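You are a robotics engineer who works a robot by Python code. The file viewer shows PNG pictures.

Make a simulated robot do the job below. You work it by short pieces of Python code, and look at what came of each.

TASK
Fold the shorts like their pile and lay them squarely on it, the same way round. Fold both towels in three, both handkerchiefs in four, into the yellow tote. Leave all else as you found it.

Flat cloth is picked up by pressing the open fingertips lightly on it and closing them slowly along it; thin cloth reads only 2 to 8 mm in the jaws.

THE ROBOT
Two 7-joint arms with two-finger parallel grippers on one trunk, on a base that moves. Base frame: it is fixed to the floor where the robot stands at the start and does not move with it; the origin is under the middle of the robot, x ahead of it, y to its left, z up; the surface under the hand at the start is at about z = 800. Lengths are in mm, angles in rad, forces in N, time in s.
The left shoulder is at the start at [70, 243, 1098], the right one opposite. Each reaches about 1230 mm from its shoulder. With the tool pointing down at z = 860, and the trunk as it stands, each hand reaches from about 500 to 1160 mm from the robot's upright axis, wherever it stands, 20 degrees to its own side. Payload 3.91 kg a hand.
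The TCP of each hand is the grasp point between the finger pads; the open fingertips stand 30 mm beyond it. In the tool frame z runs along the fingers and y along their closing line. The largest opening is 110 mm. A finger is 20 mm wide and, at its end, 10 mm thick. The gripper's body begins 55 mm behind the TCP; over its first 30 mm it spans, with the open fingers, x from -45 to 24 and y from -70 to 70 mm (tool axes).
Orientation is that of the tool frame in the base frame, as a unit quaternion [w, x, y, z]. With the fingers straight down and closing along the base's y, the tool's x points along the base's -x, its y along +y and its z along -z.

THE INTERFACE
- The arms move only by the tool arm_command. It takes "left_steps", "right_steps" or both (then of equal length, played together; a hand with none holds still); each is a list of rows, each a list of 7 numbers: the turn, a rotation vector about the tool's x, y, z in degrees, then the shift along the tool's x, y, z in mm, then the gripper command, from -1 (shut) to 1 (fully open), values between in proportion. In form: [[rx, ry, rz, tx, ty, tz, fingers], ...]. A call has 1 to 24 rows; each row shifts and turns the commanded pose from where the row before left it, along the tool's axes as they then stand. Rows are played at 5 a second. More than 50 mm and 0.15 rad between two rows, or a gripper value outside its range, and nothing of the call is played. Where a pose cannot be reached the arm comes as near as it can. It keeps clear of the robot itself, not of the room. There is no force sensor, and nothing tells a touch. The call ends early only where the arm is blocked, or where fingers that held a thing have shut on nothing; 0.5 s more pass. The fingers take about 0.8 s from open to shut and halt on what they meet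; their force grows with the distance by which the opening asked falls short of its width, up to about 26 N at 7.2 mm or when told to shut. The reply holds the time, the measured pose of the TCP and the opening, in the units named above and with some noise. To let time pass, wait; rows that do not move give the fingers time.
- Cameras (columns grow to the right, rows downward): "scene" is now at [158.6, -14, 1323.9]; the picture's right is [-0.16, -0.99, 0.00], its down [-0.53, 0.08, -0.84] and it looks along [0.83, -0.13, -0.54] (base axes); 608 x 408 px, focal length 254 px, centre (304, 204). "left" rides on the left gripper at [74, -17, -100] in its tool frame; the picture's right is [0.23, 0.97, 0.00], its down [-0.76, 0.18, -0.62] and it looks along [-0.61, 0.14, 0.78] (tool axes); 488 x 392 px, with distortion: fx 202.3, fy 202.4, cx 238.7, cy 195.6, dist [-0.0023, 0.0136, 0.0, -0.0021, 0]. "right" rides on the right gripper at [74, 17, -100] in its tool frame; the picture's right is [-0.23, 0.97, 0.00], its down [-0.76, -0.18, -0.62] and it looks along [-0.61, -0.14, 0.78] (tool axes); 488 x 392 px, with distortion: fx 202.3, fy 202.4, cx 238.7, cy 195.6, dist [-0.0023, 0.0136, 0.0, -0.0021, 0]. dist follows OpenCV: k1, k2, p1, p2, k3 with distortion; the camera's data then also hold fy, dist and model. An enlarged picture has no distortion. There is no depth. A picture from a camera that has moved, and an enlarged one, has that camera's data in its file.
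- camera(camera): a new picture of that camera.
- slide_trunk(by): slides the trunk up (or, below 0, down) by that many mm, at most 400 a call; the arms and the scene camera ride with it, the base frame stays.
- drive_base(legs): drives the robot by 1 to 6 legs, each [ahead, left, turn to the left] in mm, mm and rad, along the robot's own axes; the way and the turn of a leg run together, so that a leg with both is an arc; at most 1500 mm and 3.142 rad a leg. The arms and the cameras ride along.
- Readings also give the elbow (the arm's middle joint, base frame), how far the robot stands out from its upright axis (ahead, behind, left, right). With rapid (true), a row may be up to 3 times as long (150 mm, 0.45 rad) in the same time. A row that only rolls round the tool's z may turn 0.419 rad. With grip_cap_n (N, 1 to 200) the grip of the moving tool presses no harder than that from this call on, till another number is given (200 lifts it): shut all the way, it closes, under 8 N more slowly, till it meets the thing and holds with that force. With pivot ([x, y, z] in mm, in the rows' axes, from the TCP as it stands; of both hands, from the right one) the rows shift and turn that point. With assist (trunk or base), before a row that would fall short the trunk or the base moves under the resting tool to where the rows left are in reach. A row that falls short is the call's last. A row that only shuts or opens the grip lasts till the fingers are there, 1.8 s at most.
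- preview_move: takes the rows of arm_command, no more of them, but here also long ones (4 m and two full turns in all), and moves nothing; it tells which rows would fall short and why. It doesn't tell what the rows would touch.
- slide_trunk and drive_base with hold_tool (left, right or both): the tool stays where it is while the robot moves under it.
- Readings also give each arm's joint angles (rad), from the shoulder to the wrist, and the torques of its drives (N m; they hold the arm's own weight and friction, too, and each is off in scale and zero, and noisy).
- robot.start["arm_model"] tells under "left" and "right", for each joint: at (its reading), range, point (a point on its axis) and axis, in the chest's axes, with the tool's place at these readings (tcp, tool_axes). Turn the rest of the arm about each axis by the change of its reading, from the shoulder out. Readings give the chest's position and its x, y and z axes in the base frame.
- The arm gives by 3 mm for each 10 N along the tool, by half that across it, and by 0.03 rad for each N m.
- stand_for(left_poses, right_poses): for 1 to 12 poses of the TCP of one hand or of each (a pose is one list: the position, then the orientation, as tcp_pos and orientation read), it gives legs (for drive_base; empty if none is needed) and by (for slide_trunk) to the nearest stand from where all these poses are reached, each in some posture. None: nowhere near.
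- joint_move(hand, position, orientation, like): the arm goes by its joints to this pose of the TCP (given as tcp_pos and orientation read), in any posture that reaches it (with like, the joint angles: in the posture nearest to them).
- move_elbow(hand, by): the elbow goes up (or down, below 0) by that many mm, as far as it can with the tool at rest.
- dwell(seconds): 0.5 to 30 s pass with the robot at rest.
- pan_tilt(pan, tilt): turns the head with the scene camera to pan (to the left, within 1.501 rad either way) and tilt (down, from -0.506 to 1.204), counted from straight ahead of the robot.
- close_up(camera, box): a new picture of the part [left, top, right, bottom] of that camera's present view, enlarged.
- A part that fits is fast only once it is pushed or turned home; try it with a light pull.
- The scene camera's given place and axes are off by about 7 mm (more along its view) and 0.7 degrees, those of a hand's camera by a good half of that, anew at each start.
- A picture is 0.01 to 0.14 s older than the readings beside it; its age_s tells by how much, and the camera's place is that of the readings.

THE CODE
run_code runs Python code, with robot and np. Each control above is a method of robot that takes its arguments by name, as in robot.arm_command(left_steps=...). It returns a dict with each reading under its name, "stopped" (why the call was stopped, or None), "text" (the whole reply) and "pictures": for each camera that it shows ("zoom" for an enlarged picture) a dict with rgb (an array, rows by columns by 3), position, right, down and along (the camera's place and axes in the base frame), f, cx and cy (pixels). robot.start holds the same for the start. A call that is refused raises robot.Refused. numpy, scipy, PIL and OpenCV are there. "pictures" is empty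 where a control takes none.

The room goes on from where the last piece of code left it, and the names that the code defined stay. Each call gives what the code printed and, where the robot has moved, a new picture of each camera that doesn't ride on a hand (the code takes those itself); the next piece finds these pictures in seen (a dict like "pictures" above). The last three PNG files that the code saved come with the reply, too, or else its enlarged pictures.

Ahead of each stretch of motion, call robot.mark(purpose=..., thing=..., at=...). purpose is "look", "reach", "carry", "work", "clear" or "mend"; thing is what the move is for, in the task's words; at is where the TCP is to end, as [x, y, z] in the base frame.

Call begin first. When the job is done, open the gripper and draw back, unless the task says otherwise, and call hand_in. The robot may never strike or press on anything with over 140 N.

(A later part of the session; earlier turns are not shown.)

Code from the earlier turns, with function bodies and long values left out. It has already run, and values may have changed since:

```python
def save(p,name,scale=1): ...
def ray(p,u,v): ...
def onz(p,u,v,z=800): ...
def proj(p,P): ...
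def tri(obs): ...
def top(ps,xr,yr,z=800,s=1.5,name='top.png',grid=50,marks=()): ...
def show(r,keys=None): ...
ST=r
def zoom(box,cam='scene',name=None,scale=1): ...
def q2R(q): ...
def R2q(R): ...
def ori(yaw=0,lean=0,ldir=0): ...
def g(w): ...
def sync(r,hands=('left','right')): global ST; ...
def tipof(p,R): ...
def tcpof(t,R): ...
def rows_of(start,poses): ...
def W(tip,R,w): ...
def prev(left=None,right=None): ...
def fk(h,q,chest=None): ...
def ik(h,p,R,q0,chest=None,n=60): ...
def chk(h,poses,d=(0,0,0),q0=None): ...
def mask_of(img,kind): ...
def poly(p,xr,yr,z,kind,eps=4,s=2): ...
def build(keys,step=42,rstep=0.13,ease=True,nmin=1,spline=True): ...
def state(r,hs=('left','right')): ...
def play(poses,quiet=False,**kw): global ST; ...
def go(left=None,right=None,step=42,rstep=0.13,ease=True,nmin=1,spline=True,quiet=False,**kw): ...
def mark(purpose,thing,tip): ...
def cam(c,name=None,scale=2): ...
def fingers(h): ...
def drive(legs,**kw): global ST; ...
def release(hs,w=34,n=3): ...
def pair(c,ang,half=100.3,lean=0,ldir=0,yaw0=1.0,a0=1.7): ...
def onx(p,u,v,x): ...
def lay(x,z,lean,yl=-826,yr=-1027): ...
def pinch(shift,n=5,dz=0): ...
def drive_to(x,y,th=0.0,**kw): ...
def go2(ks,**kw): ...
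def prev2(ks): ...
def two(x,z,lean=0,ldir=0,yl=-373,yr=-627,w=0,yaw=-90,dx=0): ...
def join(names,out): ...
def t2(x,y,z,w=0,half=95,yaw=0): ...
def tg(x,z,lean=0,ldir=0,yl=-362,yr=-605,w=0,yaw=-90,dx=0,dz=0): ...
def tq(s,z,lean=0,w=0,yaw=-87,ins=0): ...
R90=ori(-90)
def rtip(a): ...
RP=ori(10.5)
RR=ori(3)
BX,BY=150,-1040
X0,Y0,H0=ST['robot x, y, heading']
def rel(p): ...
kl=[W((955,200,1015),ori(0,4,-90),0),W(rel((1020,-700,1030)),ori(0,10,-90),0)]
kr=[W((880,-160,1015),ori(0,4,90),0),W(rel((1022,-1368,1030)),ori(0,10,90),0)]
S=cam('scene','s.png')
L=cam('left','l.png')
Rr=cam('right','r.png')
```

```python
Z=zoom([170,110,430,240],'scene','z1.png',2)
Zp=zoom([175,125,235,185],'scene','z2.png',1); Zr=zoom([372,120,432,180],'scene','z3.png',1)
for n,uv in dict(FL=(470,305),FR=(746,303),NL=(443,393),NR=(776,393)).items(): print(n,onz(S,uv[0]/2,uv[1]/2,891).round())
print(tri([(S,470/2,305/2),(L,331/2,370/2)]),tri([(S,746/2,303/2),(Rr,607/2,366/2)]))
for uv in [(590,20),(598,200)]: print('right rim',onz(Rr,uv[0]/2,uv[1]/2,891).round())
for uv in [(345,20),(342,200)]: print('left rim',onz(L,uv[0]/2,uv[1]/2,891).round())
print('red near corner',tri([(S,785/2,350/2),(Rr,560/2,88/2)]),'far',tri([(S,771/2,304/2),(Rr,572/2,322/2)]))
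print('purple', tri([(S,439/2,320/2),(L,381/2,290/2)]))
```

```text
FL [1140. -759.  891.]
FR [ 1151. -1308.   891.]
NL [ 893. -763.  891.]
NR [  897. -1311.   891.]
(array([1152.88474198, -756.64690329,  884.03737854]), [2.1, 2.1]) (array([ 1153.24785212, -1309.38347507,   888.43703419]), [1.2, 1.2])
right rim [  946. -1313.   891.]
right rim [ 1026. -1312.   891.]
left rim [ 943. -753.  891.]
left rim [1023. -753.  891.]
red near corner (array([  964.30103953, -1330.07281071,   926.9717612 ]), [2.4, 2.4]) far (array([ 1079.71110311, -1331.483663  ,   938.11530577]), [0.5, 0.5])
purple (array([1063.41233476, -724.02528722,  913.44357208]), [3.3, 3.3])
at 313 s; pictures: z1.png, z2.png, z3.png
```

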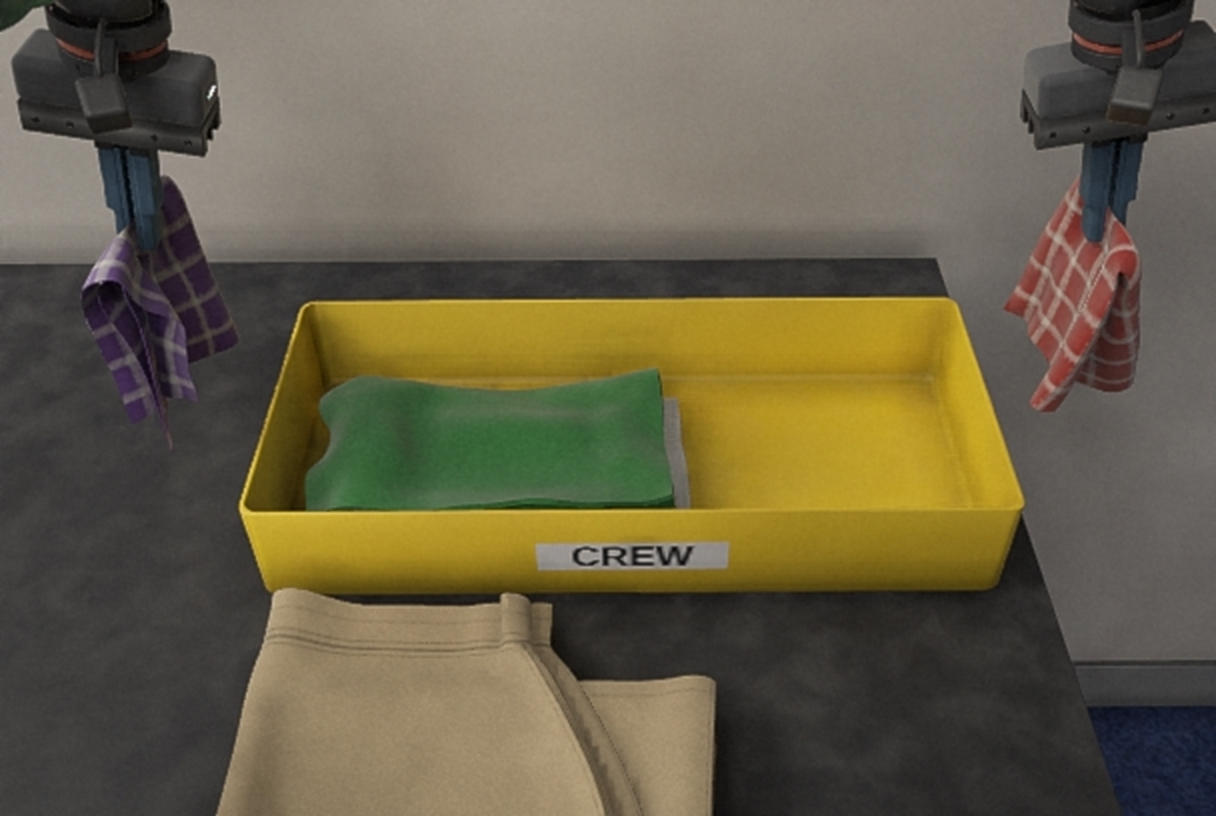

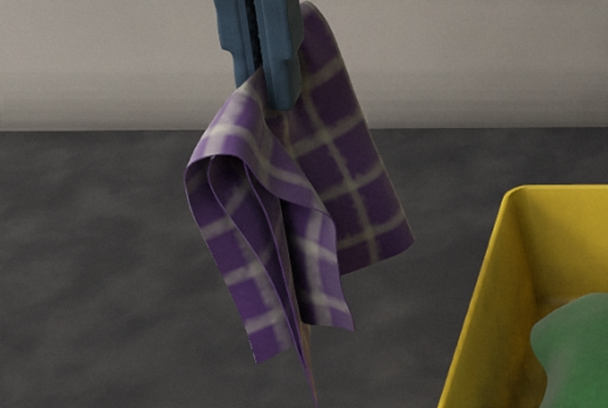

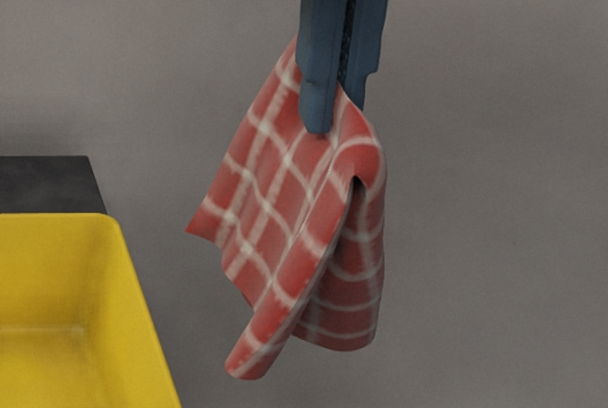

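```python
mark('carry','red handkerchief',(1022,-1160,820))
k1=[W((1022,-1366,985),ori(0,14,90),0),W((1022,-1350,950),ori(0,22,90),0),W((1022,-1305,928),ori(0,32,90),0),W((1022,-1255,903),ori(0,40,90),0)]
k2=[W((1022,-1215,868),ori(0,38,90),0),W((1022,-1188,838),ori(0,34,90),0),W((1022,-1160,820),ori(0,31,90),0)]
r=prev(right=k1+k2)
if 'every row' in r['text']:
    go(right=k1,step=22)
    Zr=zoom([320,135,420,215],'scene','z3.png',2); Rr=cam('right','r.png')
```

```text
every row is in reach
t 315.8 rows 10
right tip [ 1022.3 -1254.8   902.5] off cmd [ 0.3  0.1 -0.4] ang 0.005 w 2.5 q [ 1.74  0.37 -2.22  1.44 -1.69  1.6  -2.08]
at 316 s; pictures: scene, z3.png, r.png
```

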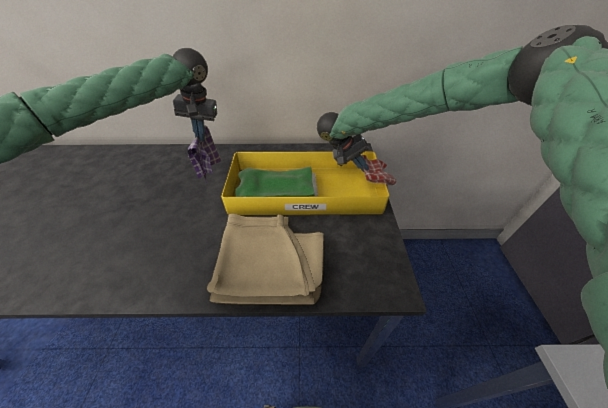

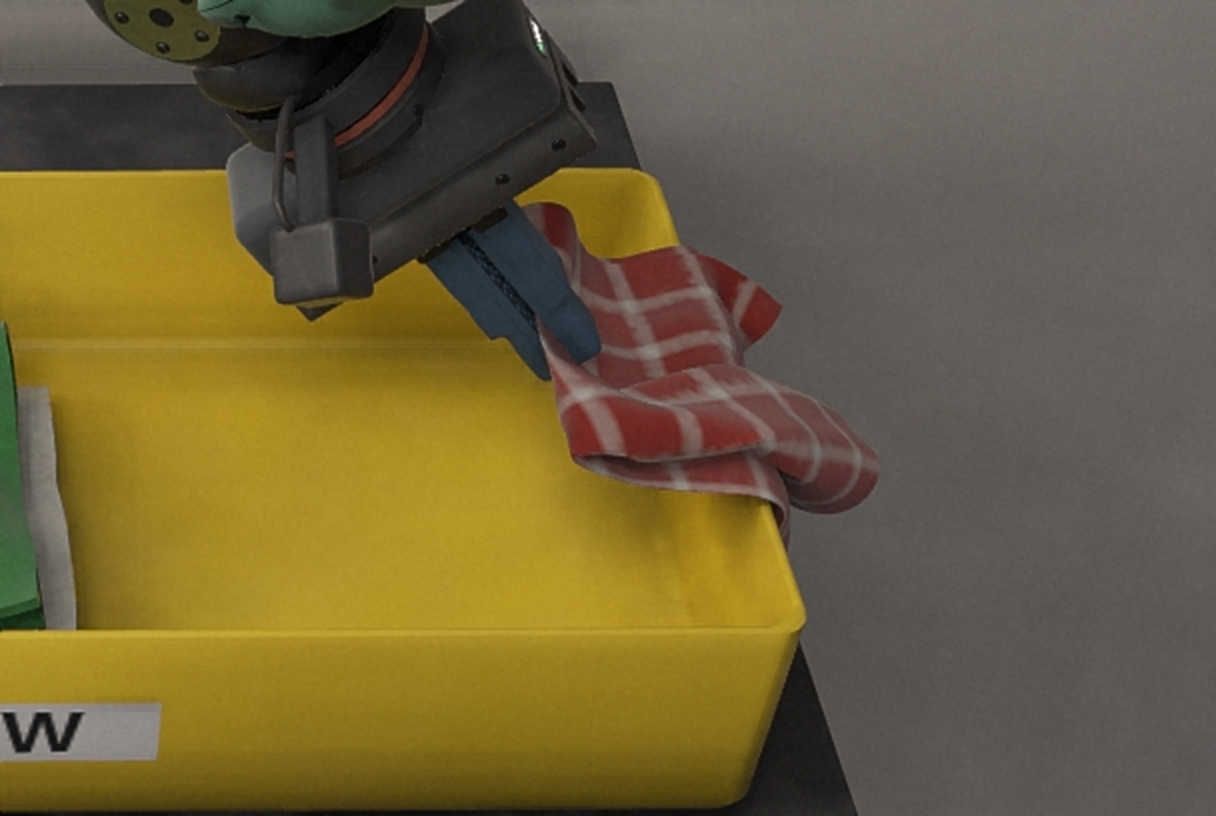

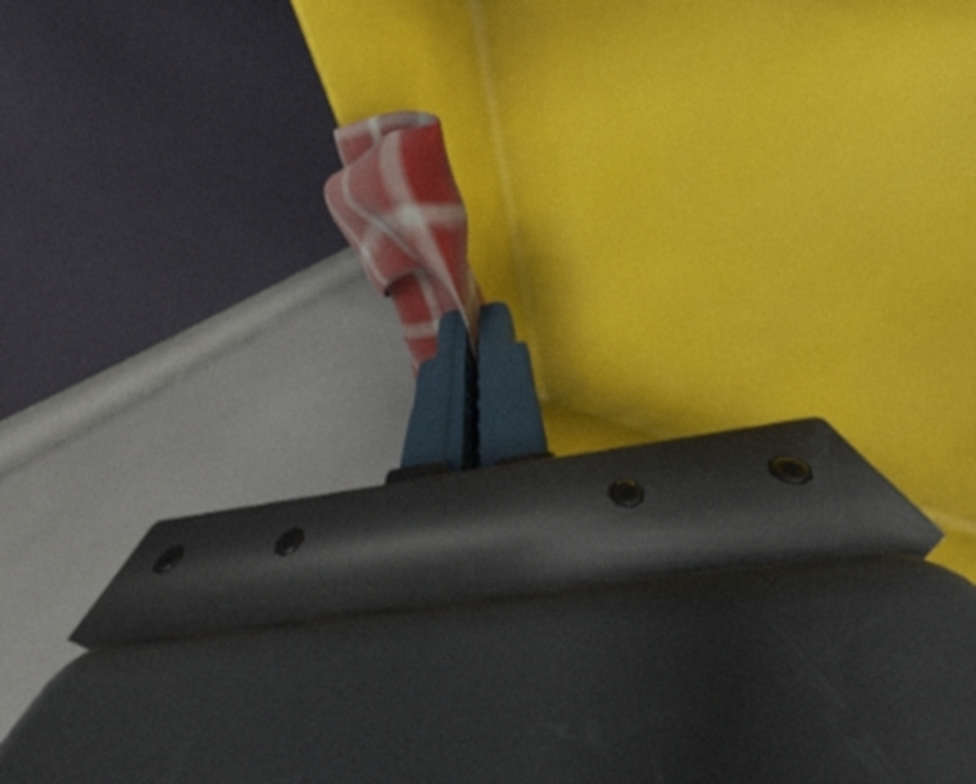

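```python
k2=[W((1022,-1232,862),ori(0,39,90),0),W((1022,-1208,832),ori(0,36,90),0),W((1022,-1185,822),ori(0,33,90),0),W((1022,-1162,820),ori(0,31,90),0)]
go(right=k2,step=16)
Zr=zoom([300,135,400,215],'scene','z3.png',2); Rr=cam('right','r.png')
```

```text
t 318.3 rows 9
right tip [ 1022.3 -1161.7   819.5] off cmd [ 0.4  0.4 -0.6] ang 0.006 w 2.5 q [ 1.6   0.27 -2.15  1.33 -1.68  1.5  -2.04]
at 318 s; pictures: scene, z3.png, r.png
```

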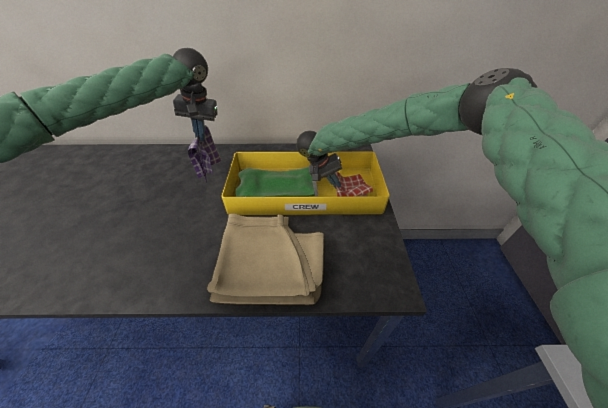

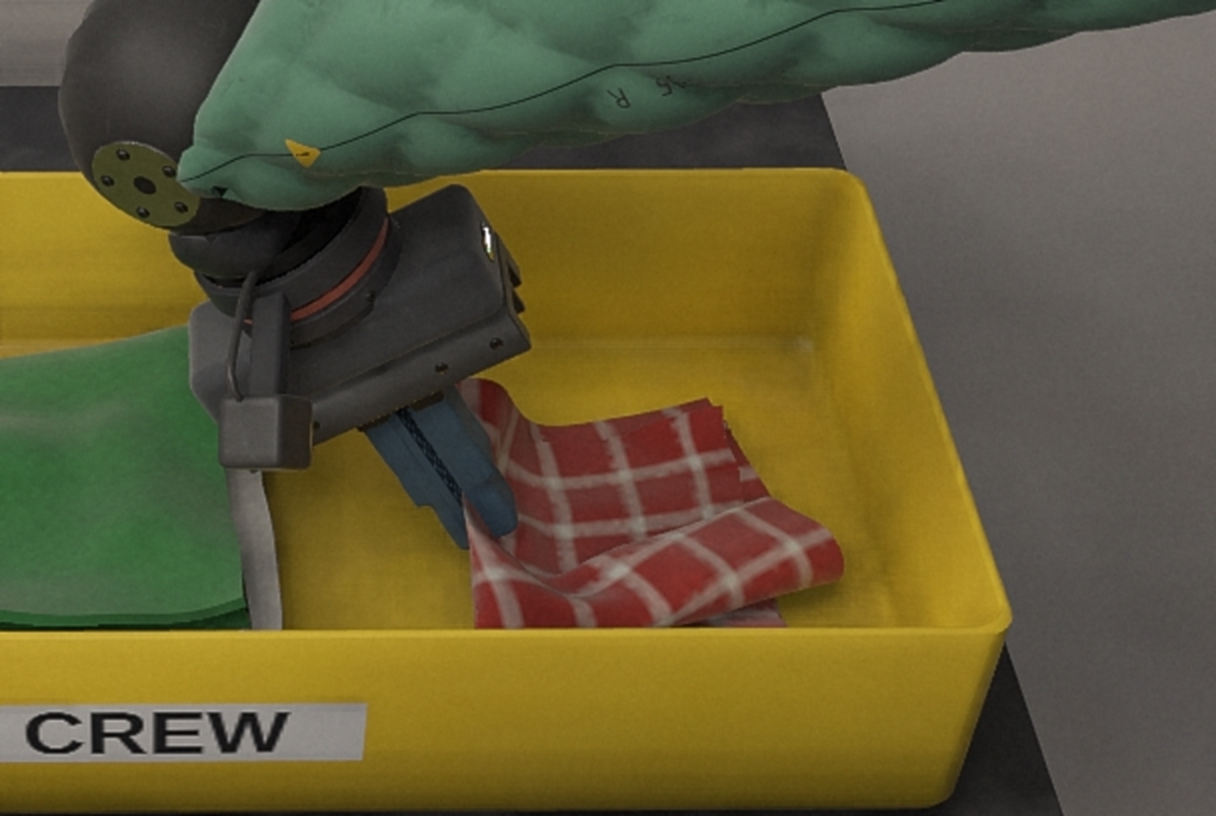

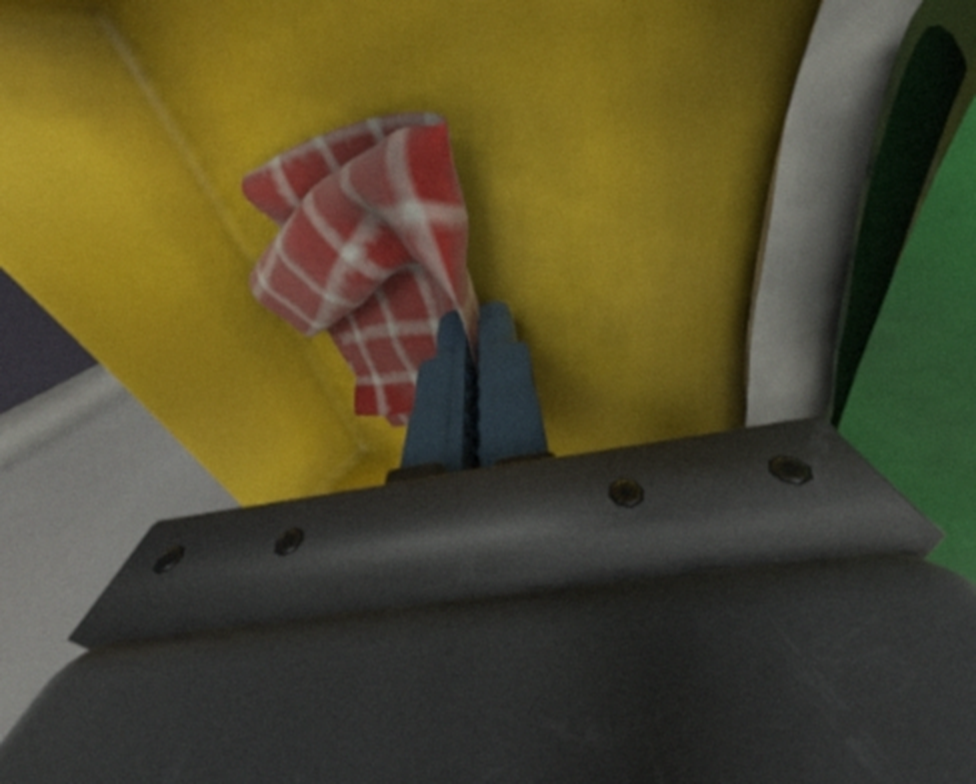

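```python
mark('clear','red handkerchief',(1022,-1135,890))
release(['right'],26,3)
go(right=[W((1022,-1143,836),ori(0,29,90),28),W((1022,-1130,865),ori(0,20,90),30),W((1022,-1140,900),ori(0,8,90),30)],step=18)
Zr=zoom([300,135,400,215],'scene','z3.png',2); Rr=cam('right','r.png')
top(Rr,(900,1150),(-1320,-1060),808,3,'tr.png');
```

```text
t 321.0 rows 6
right tip [ 1022.2 -1139.    900.1] off cmd [0.2 0.9 0.1] ang 0.002 w 29.5 q [ 1.64  0.45 -1.97  1.47 -1.55  1.32 -2.12]
at 321 s; pictures: scene, z3.png, r.png, tr.png
```

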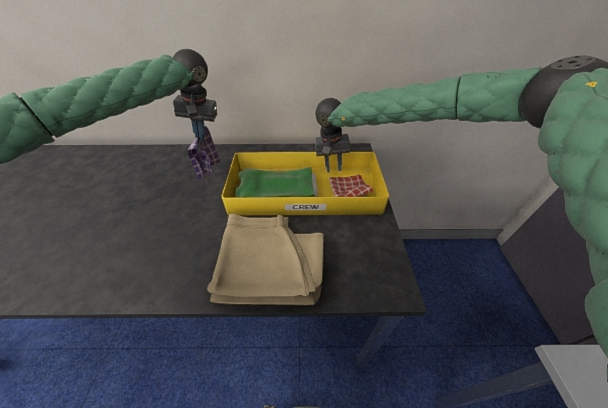

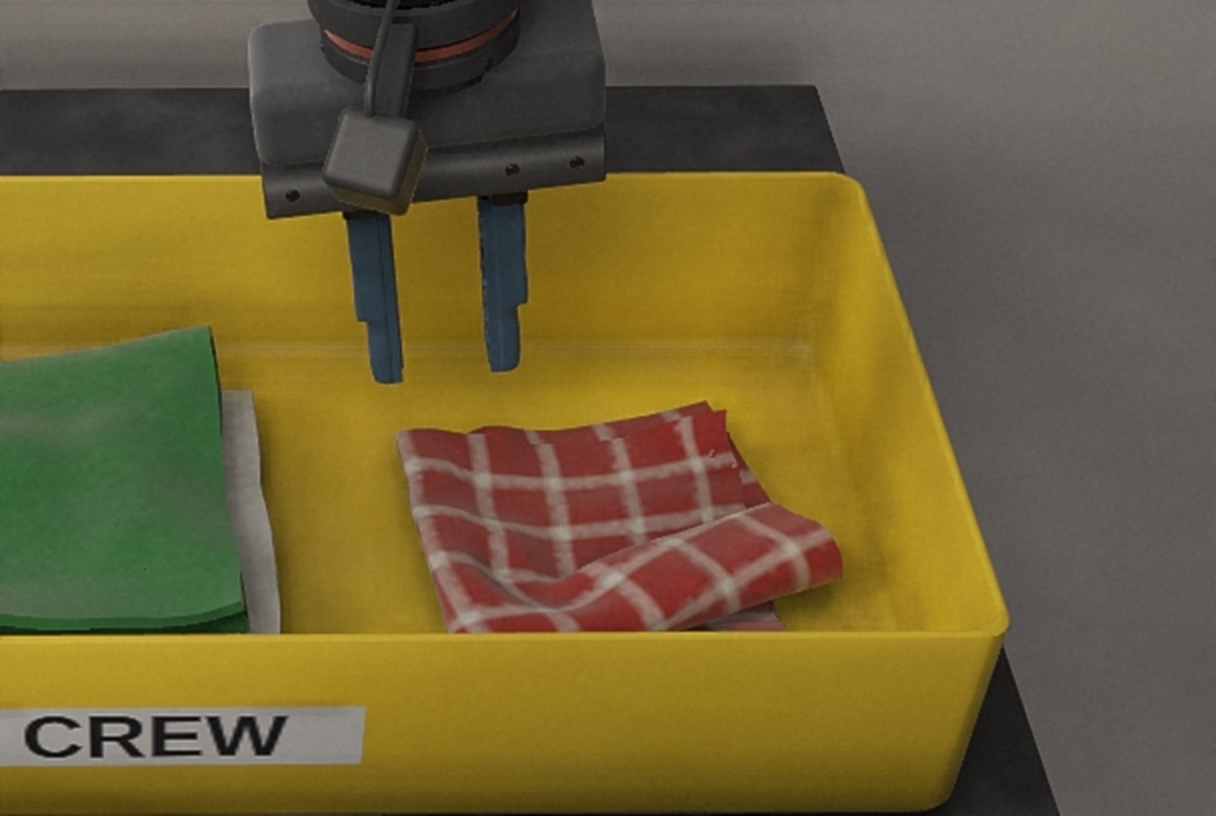

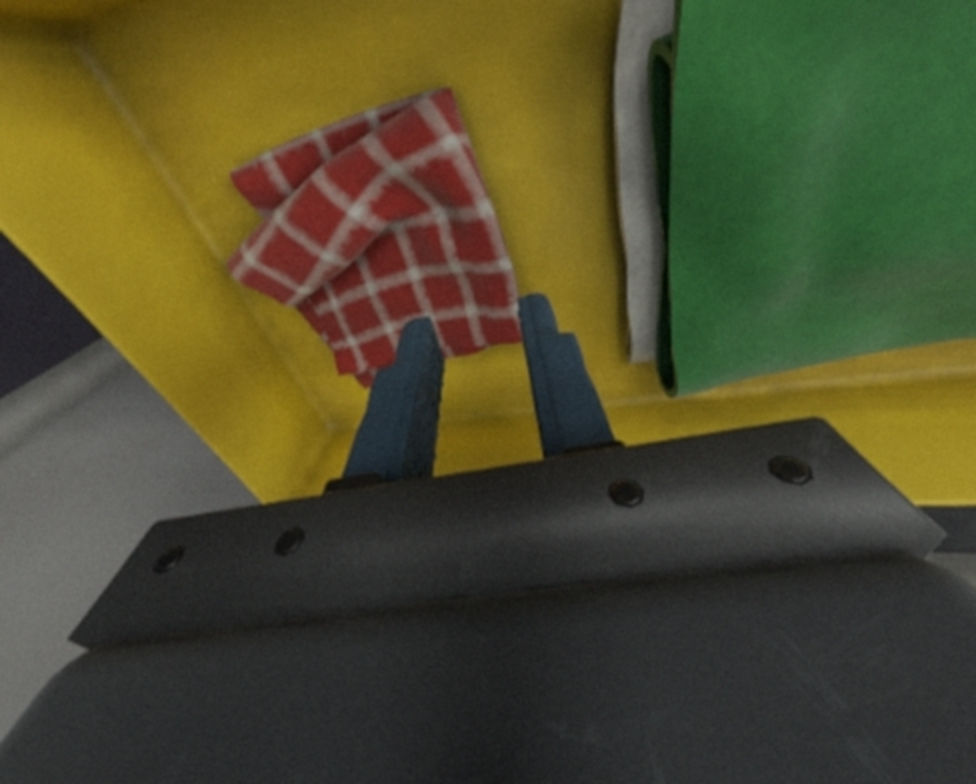

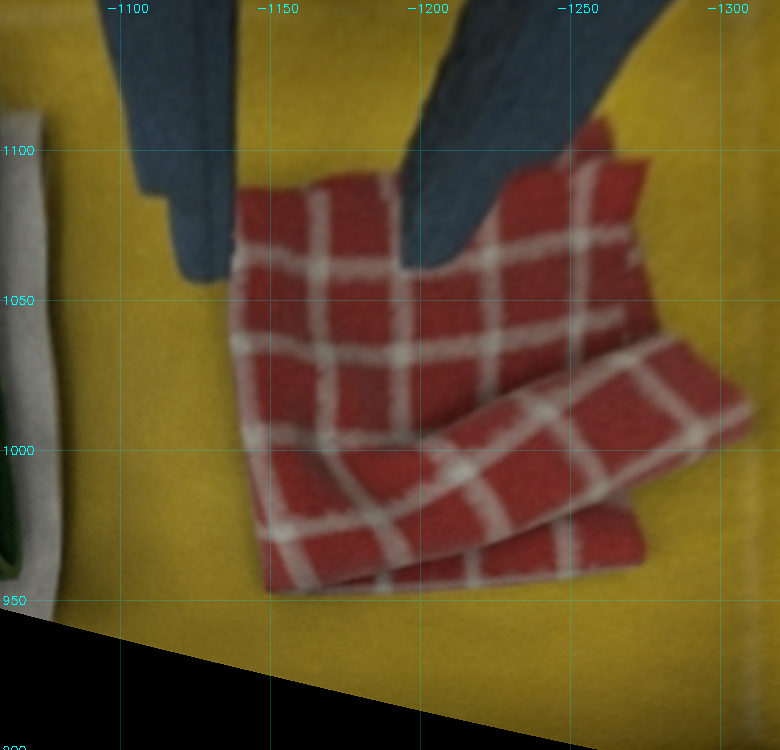

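```python
Zs=zoom([325,165,385,205],'scene','z1.png',2); ZR=zoom([100,30,280,200],'right','z2.png',2)
```

```text
at 321 s; pictures: z1.png, z2.png
```

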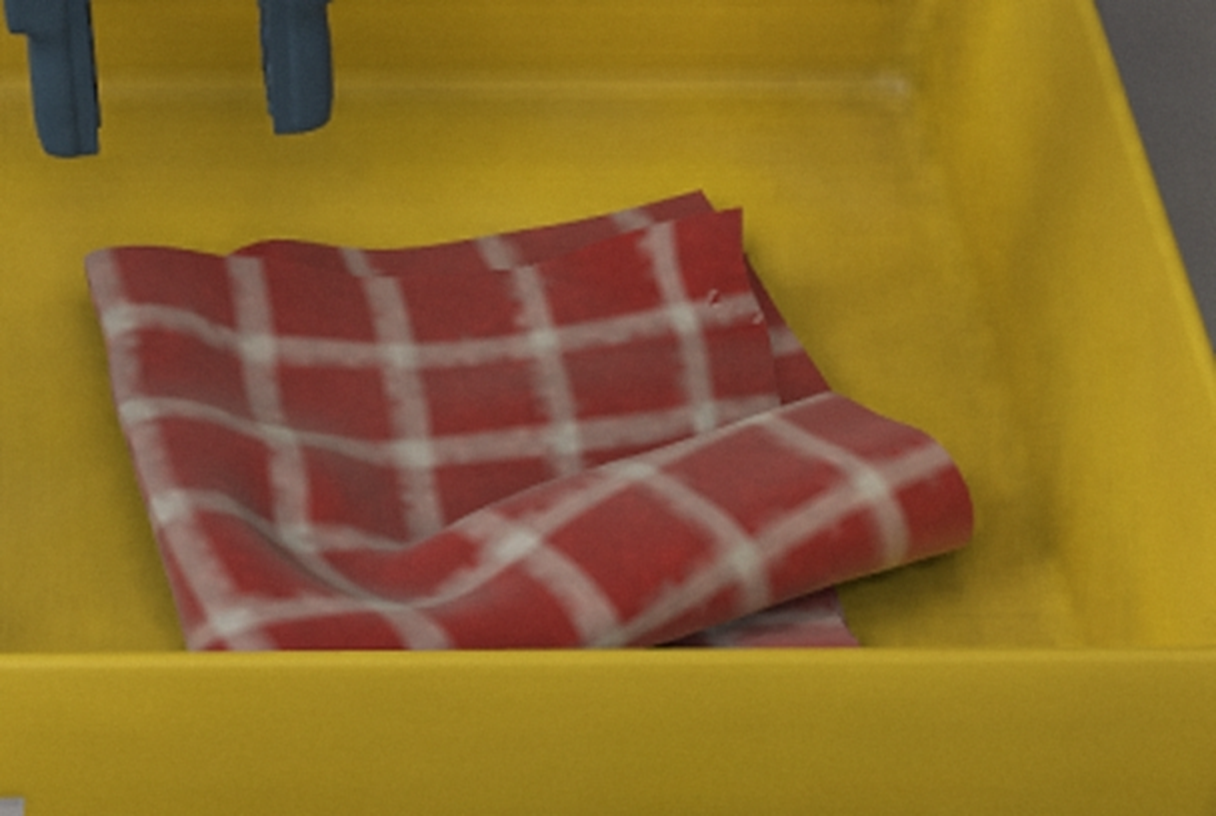

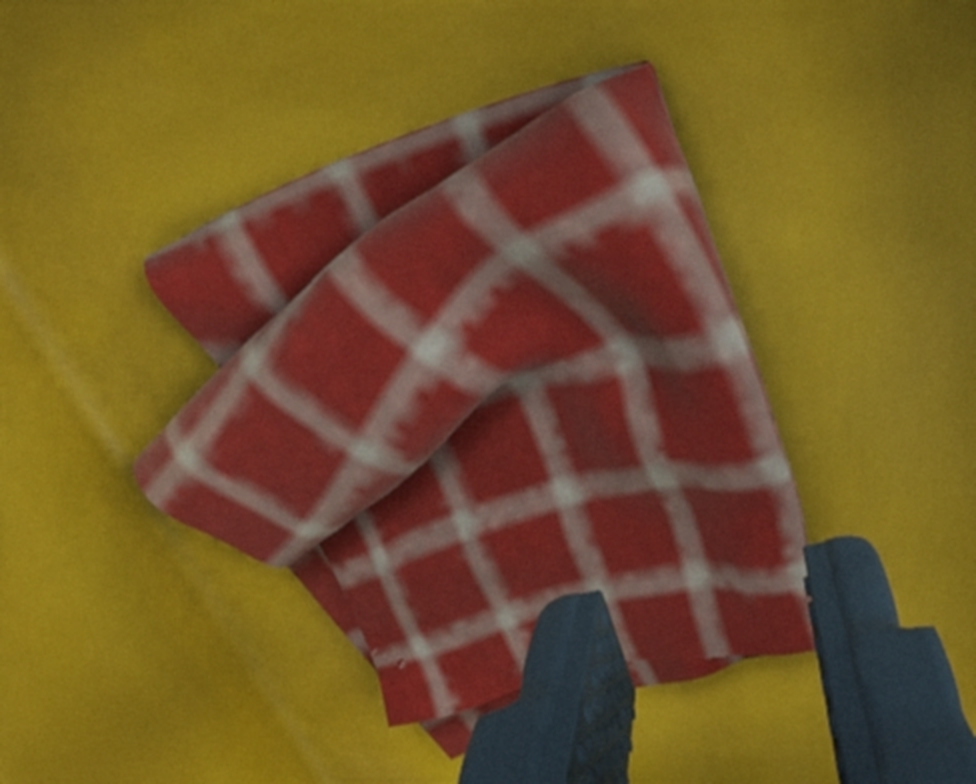

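```python
pairs=[((870,483),(185,462)),((742,555),(252,365)),((765,415),(308,532)),((640,470),(362,452)),((515,543),(432,348)),((392,607),(520,250)),((228,622),(650,187)),((168,505),(725,345)),((297,540),(622,350)),((413,455),(568,492)),((567,440),(462,522)),((706,415),(380,558)),((682,315),(418,648)),((742,210),(388,724)),((833,392),(275,565))]
for a,b in pairs:
    X,e=tri([(Zs,a[0]/2,a[1]/2),(ZR,b[0]/2,b[1]/2)]); print(a,X.round(),e)
print(onz(ZR,146/2,265/2,808).round(),onz(ZR,652/2,62/2,808).round())
```

```text
(870, 483) [ 1001. -1272.   832.] [0.1, 0.1]
(742, 555) [  985. -1247.   828.] [0.4, 0.4]
(765, 415) [ 1025. -1257.   825.] [0.9, 0.9]
(640, 470) [ 1008. -1231.   827.] [0.5, 0.5]
(515, 543) [  990. -1206.   825.] [0.8, 0.8]
(392, 607) [  977. -1181.   821.] [1.3, 1.3]
(228, 622) [  971. -1151.   823.] [0.8, 0.8]
(168, 505) [ 1002. -1143.   824.] [0.4, 0.4]
(297, 540) [ 1001. -1167.   816.] [0.7, 0.7]
(413, 455) [ 1033. -1194.   807.] [0.6, 0.6]
(567, 440) [ 1035. -1223.   810.] [0.4, 0.4]
(706, 415) [ 1041. -1251.   811.] [0.7, 0.7]
(682, 315) [ 1068. -1250.   813.] [0.1, 0.1]
(742, 210) [ 1084. -1262.   827.] [0.0, 0.0]
(833, 392) [ 1033. -1271.   824.] [0.7, 0.7]
[  963. -1273.   808.] [  953. -1148.   808.]
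at 321 s; pictures: none, as the robot has not moved
```

```python
Rs=ori(0,12,90)
k=[W((1045,-1205,880),ori(0,10,90),10),W((1056,-1243,838),Rs,0),W((1048,-1246,816),Rs,0),W((1022,-1246,814.5),Rs,0),W((994,-1246,814.5),Rs,0)]
r=prev(right=k)
if 'every row' in r['text']:
    mark('mend','red handkerchief',(994,-1246,814))
    go(right=k,step=20)
    Zs=zoom([325,165,385,205],'scene','z1.png',2); Rr=cam('right','r.png')
```

```text
every row is in reach
t 324.1 rows 12
right tip [  993.3 -1246.    814.2] off cmd [-0.8  0.1 -0.3] ang 0.005 w 0.0 q [ 1.58  0.57 -2.06  1.53 -1.68  1.26 -2.13]
at 324 s; pictures: scene, z1.png, r.png
```

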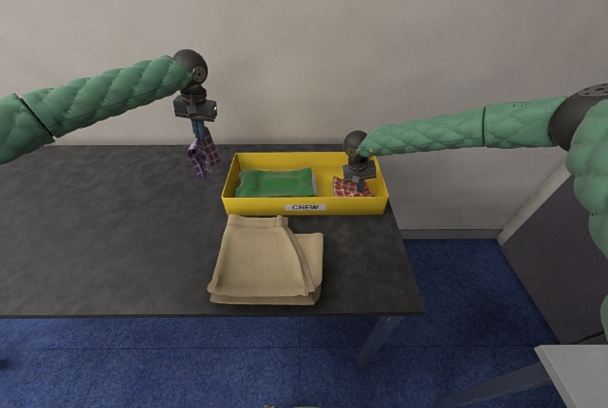

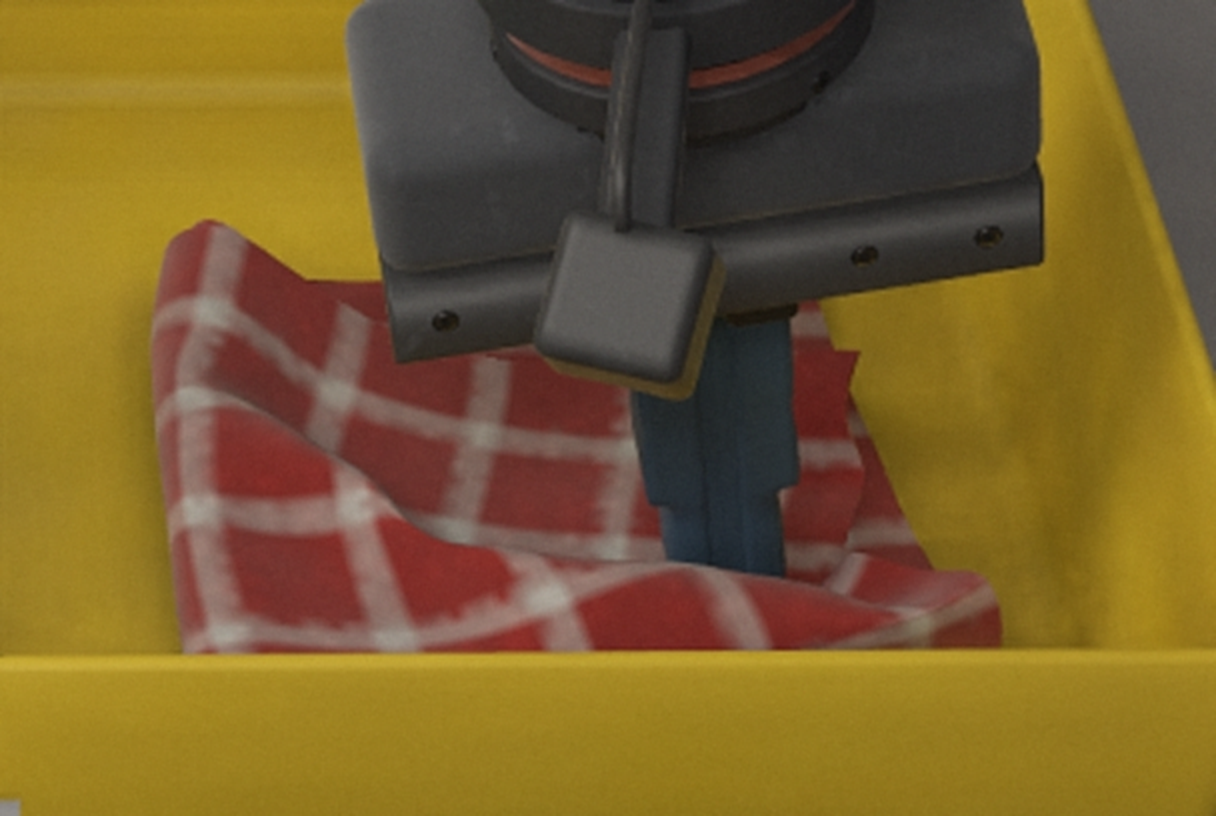

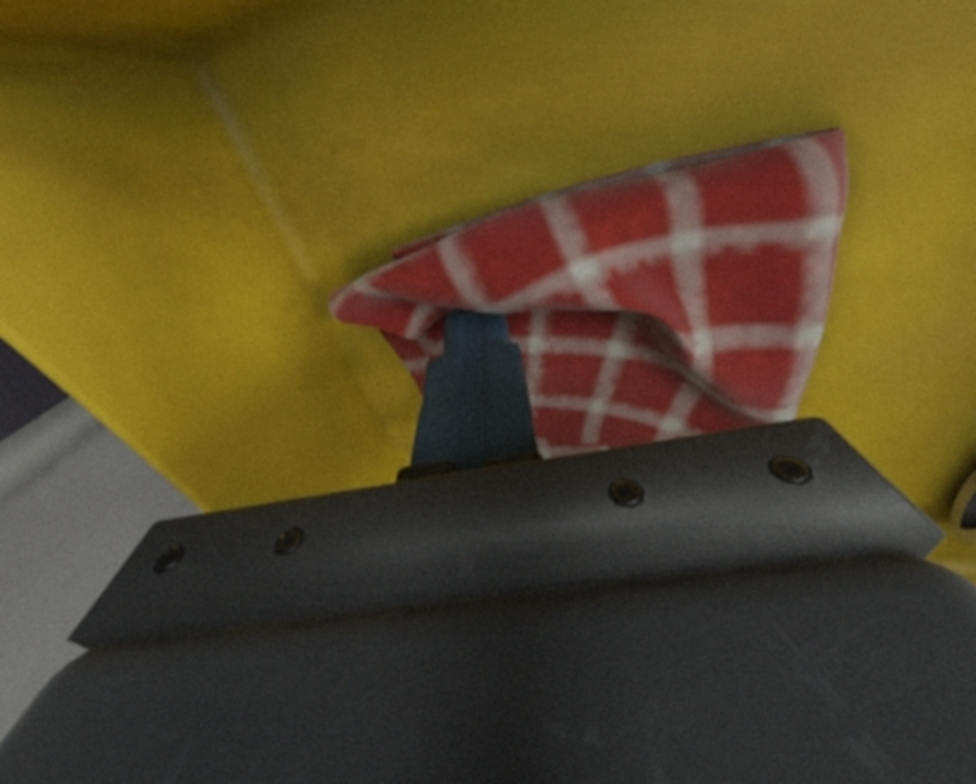

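```python
k=[W((1000,-1244,840),ori(-5,10,90),0),W((1015,-1236,872),ori(-45,5,90),0),W((1030,-1232,868),ori(-90),0)]
r=prev(right=k)
if 'every row' in r['text']:
    mark('mend','red handkerchief',(1030,-1232,868))
    go(right=k,step=30,rstep=0.14)
    Zs=zoom([325,165,385,205],'scene','z1.png',2); Rr=cam('right','r.png')
    top(Rr,(900,1150),(-1320,-1080),812,3,'tr.png');
```

```text
every row is in reach
t 327.5 rows 14
right tip [ 1030.2 -1232.1   867.4] off cmd [ 0.2  0.  -0.6] ang 0.004 w 0.0 q [ 1.6   0.61 -1.96  1.48 -1.52  1.2  -0.71]
at 327 s; pictures: scene, z1.png, r.png, tr.png
```

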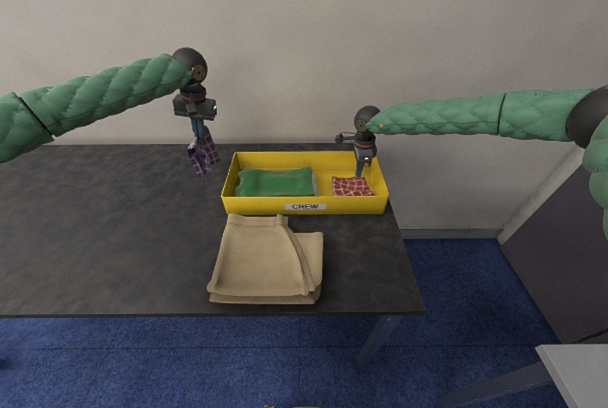

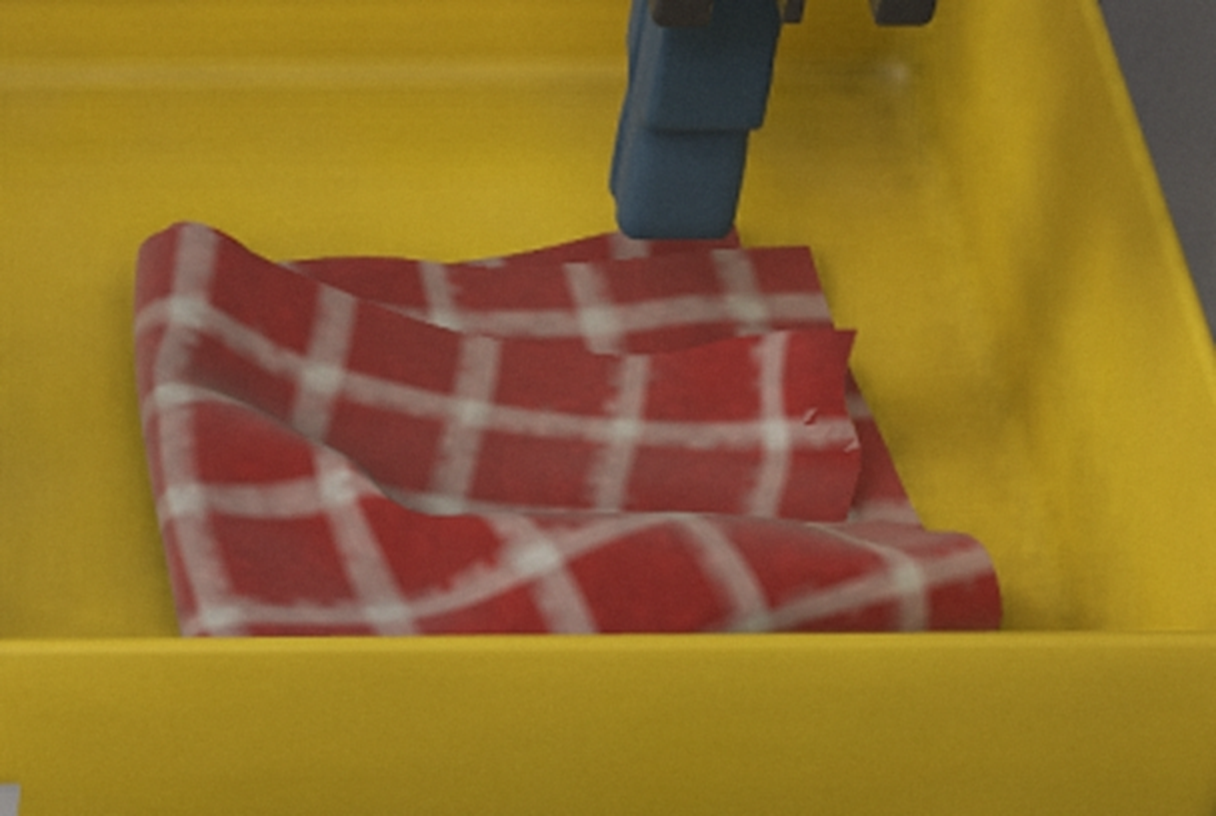

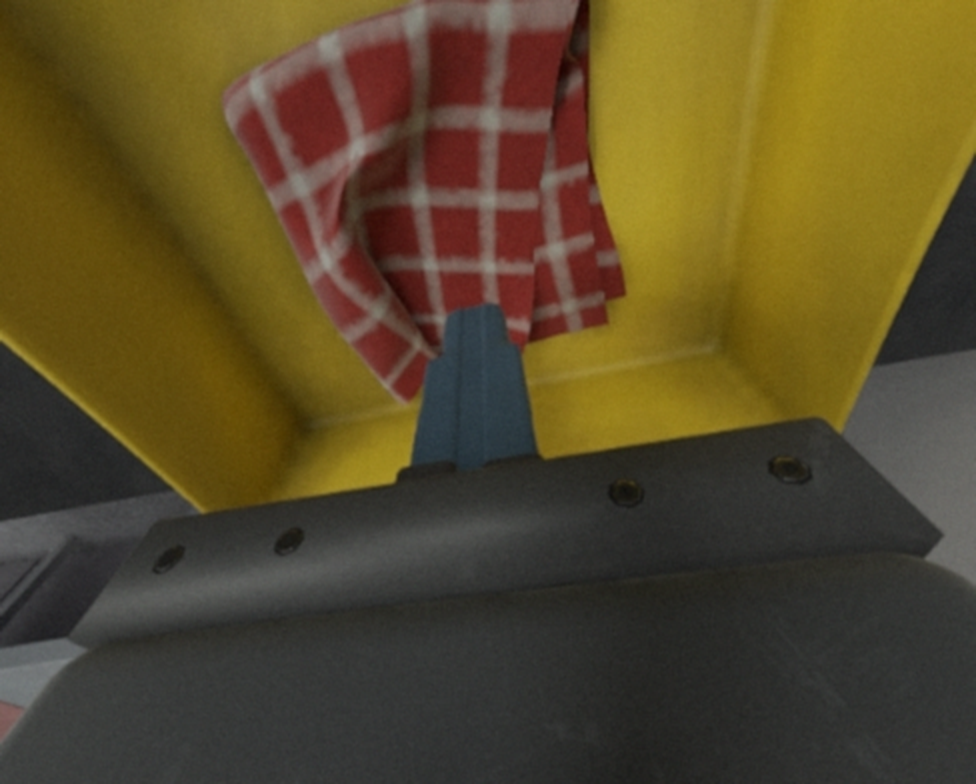

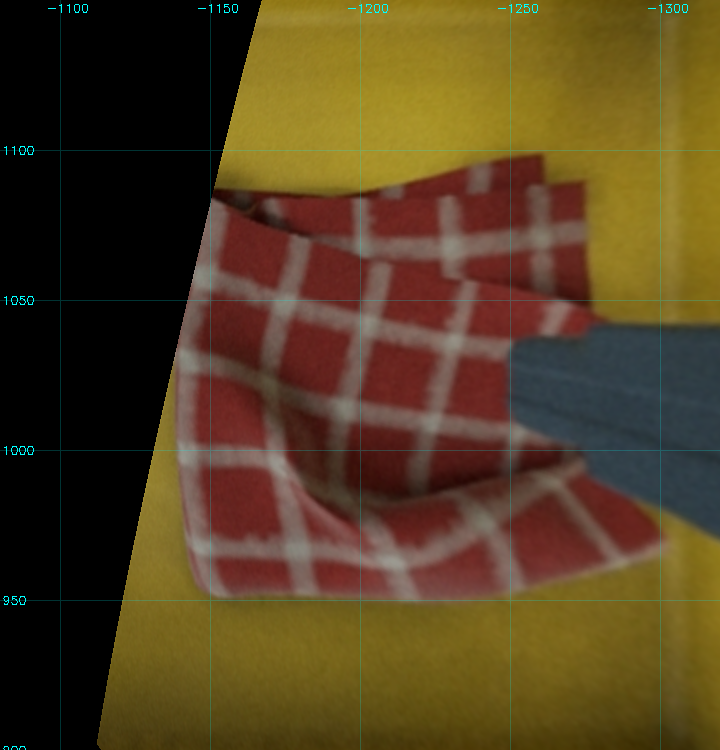

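```python
ZR=zoom([100,0,330,215],'right','z2.png',2)
pairs=[((907,575),(390,378)),((755,622),(345,333)),((692,520),(380,310)),((535,558),(328,258)),((385,612),(300,187)),((215,617),(262,82)),((340,485),(355,148)),((178,500),(332,48)),((622,428),(490,265)),((470,412),(487,200)),((608,510),(430,265)),((450,505),(422,198)),((320,378),(490,120)),((185,312),(498,15)),((598,325),(555,252)),((743,308),(568,305))]
for a,b in pairs:
    X,e=tri([(Zs,a[0]/2,a[1]/2),(Rr,b[0]/2,b[1]/2)]); print(a,X.round(),e)
```

```text
(907, 575) [  974. -1274.   829.] [1.9, 1.9]
(755, 622) [  963. -1244.   828.] [2.3, 2.3]
(692, 520) [  985. -1235.   832.] [2.6, 2.6]
(535, 558) [  974. -1206.   834.] [1.4, 1.4]
(385, 612) [  971. -1180.   823.] [1.1, 1.1]
(215, 617) [  974. -1148.   819.] [2.1, 2.1]
(340, 485) [  999. -1173.   828.] [1.9, 1.9]
(178, 500) [ 1002. -1145.   822.] [1.0, 1.0]
(622, 428) [ 1037. -1234.   808.] [1.3, 1.3]
(470, 412) [ 1041. -1205.   808.] [1.3, 1.3]
(608, 510) [ 1009. -1226.   812.] [1.9, 1.9]
(450, 505) [ 1014. -1198.   809.] [1.5, 1.5]
(320, 378) [ 1049. -1177.   810.] [1.1, 1.1]
(185, 312) [ 1057. -1150.   820.] [1.6, 1.6]
(598, 325) [ 1068. -1234.   807.] [0.5, 0.5]
(743, 308) [ 1071. -1263.   809.] [0.8, 0.8]
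at 327 s; pictures: z2.png
```

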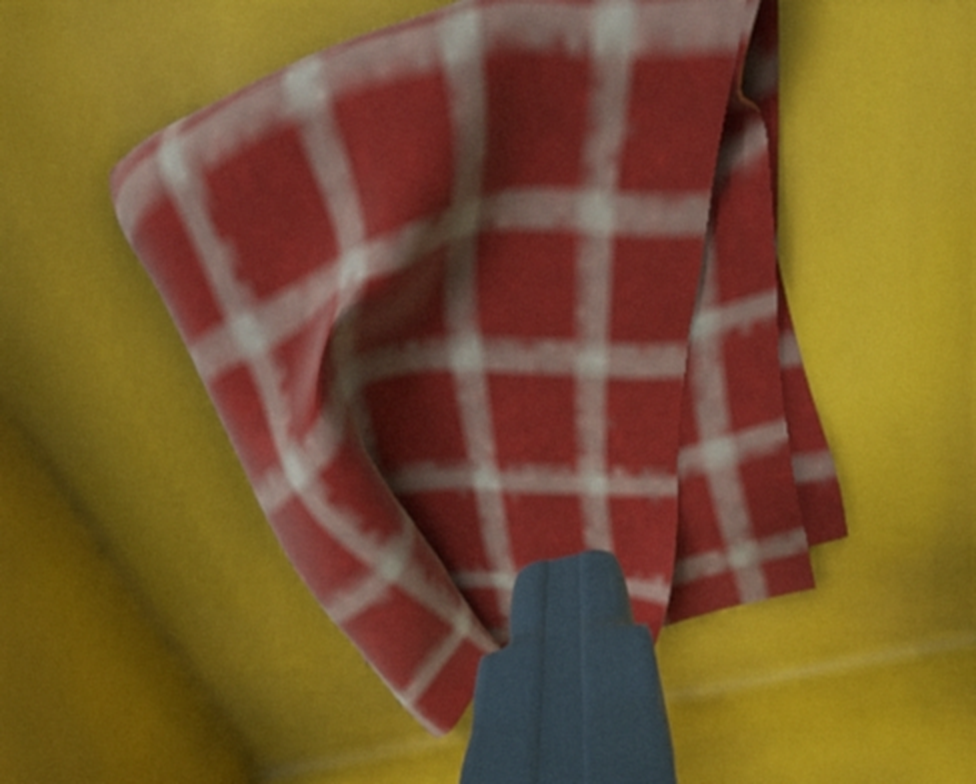

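```python
k=[W((995,-1239,852),R90,38),W((988,-1241,830),R90,40),W((988,-1241,803),R90,40)]
mark('mend','red handkerchief',(1009,-1241,803))
go(right=k,step=16)
Zs=zoom([325,165,385,205],'scene','z1.png',2); Rr=cam('right','r.png')
```

```text
t 329.3 rows 6
right tip [  988.6 -1241.4   806.9] off cmd [ 0.4 -0.3  3.9] ang 0.007 w 38.5 q [ 1.54  0.65 -2.    1.55 -1.6   1.12 -0.64]
at 329 s; pictures: scene, z1.png, r.png
```

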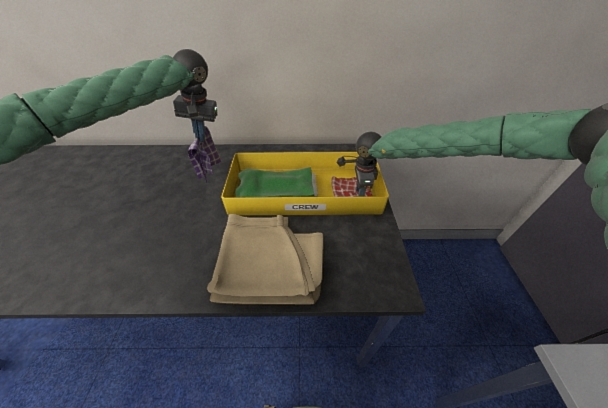

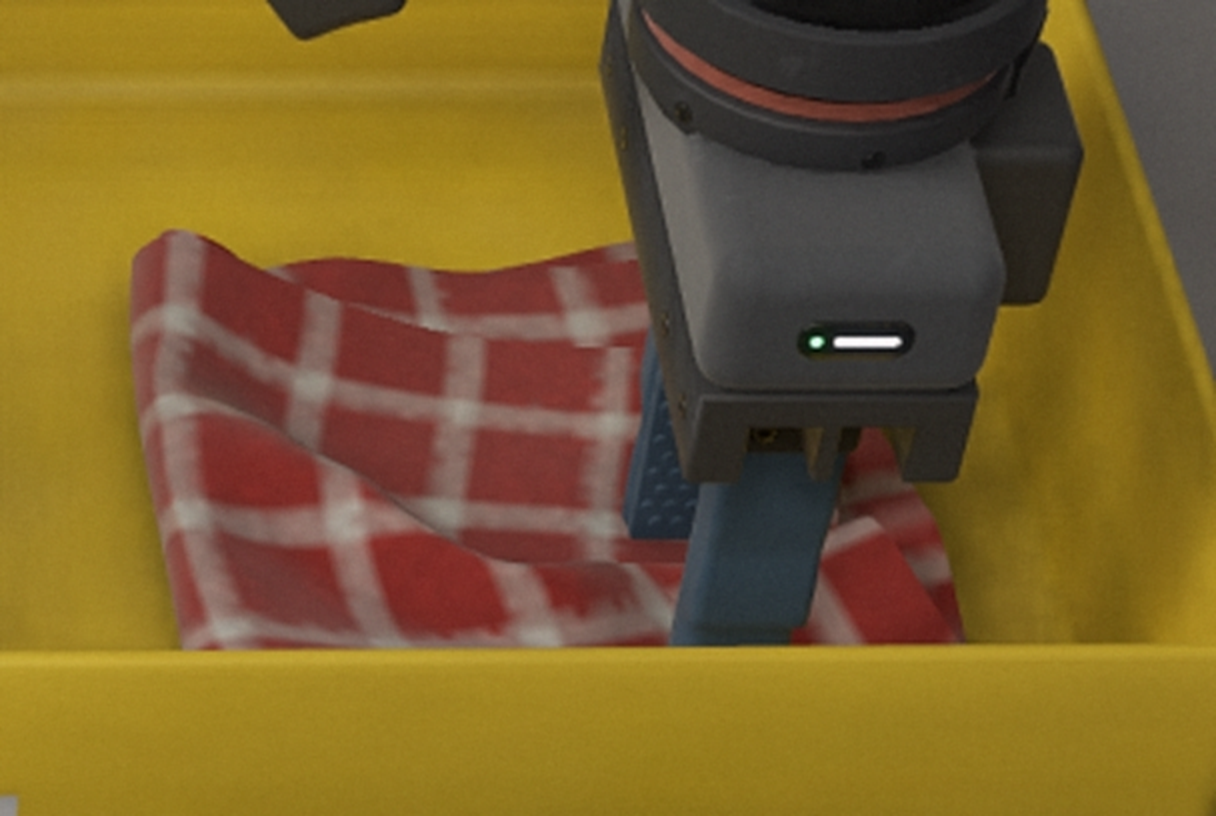

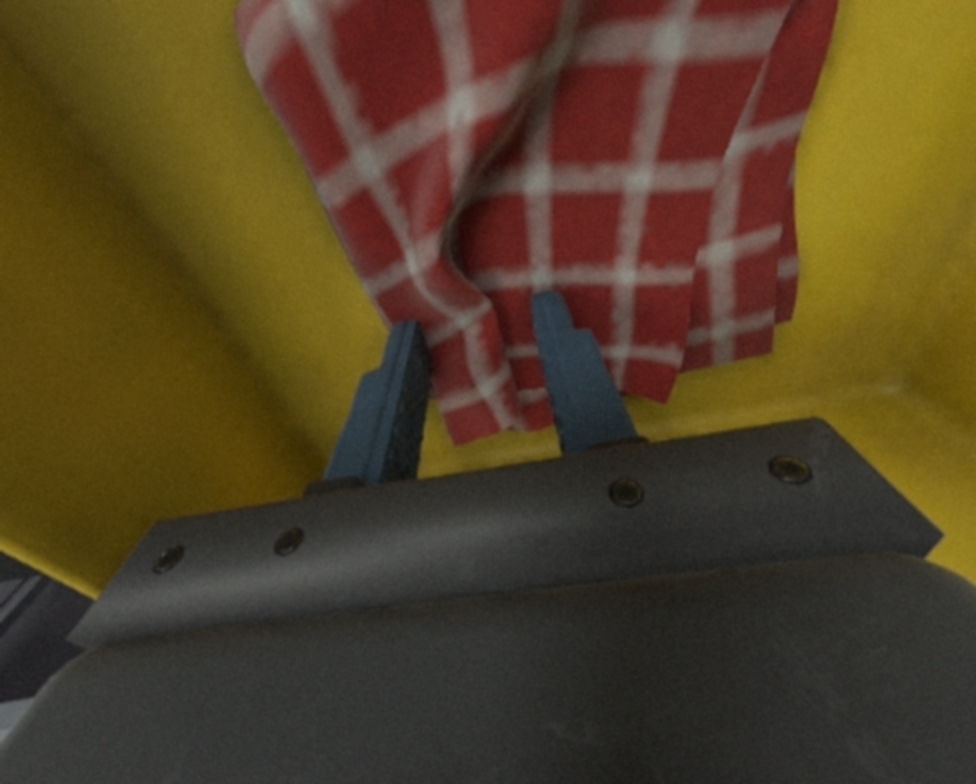

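```python
ws=[46,52,58,64,70,76,76]; xs=[989.5,992.5,995.5,998.5,1001.5,1004.5,1006]
play({'right':[W((x,-1241,804.3),R90,w) for x,w in zip(xs,ws)]})
Zs=zoom([325,165,385,205],'scene','z1.png',2); Rr=cam('right','r.png')
```

```text
t 331.1 rows 7
right tip [ 1005.7 -1241.1   807. ] off cmd [-0.4  0.   2.7] ang 0.006 w 75.8 q [ 1.54  0.63 -1.99  1.5  -1.58  1.13 -0.68]
at 331 s; pictures: scene, z1.png, r.png
```

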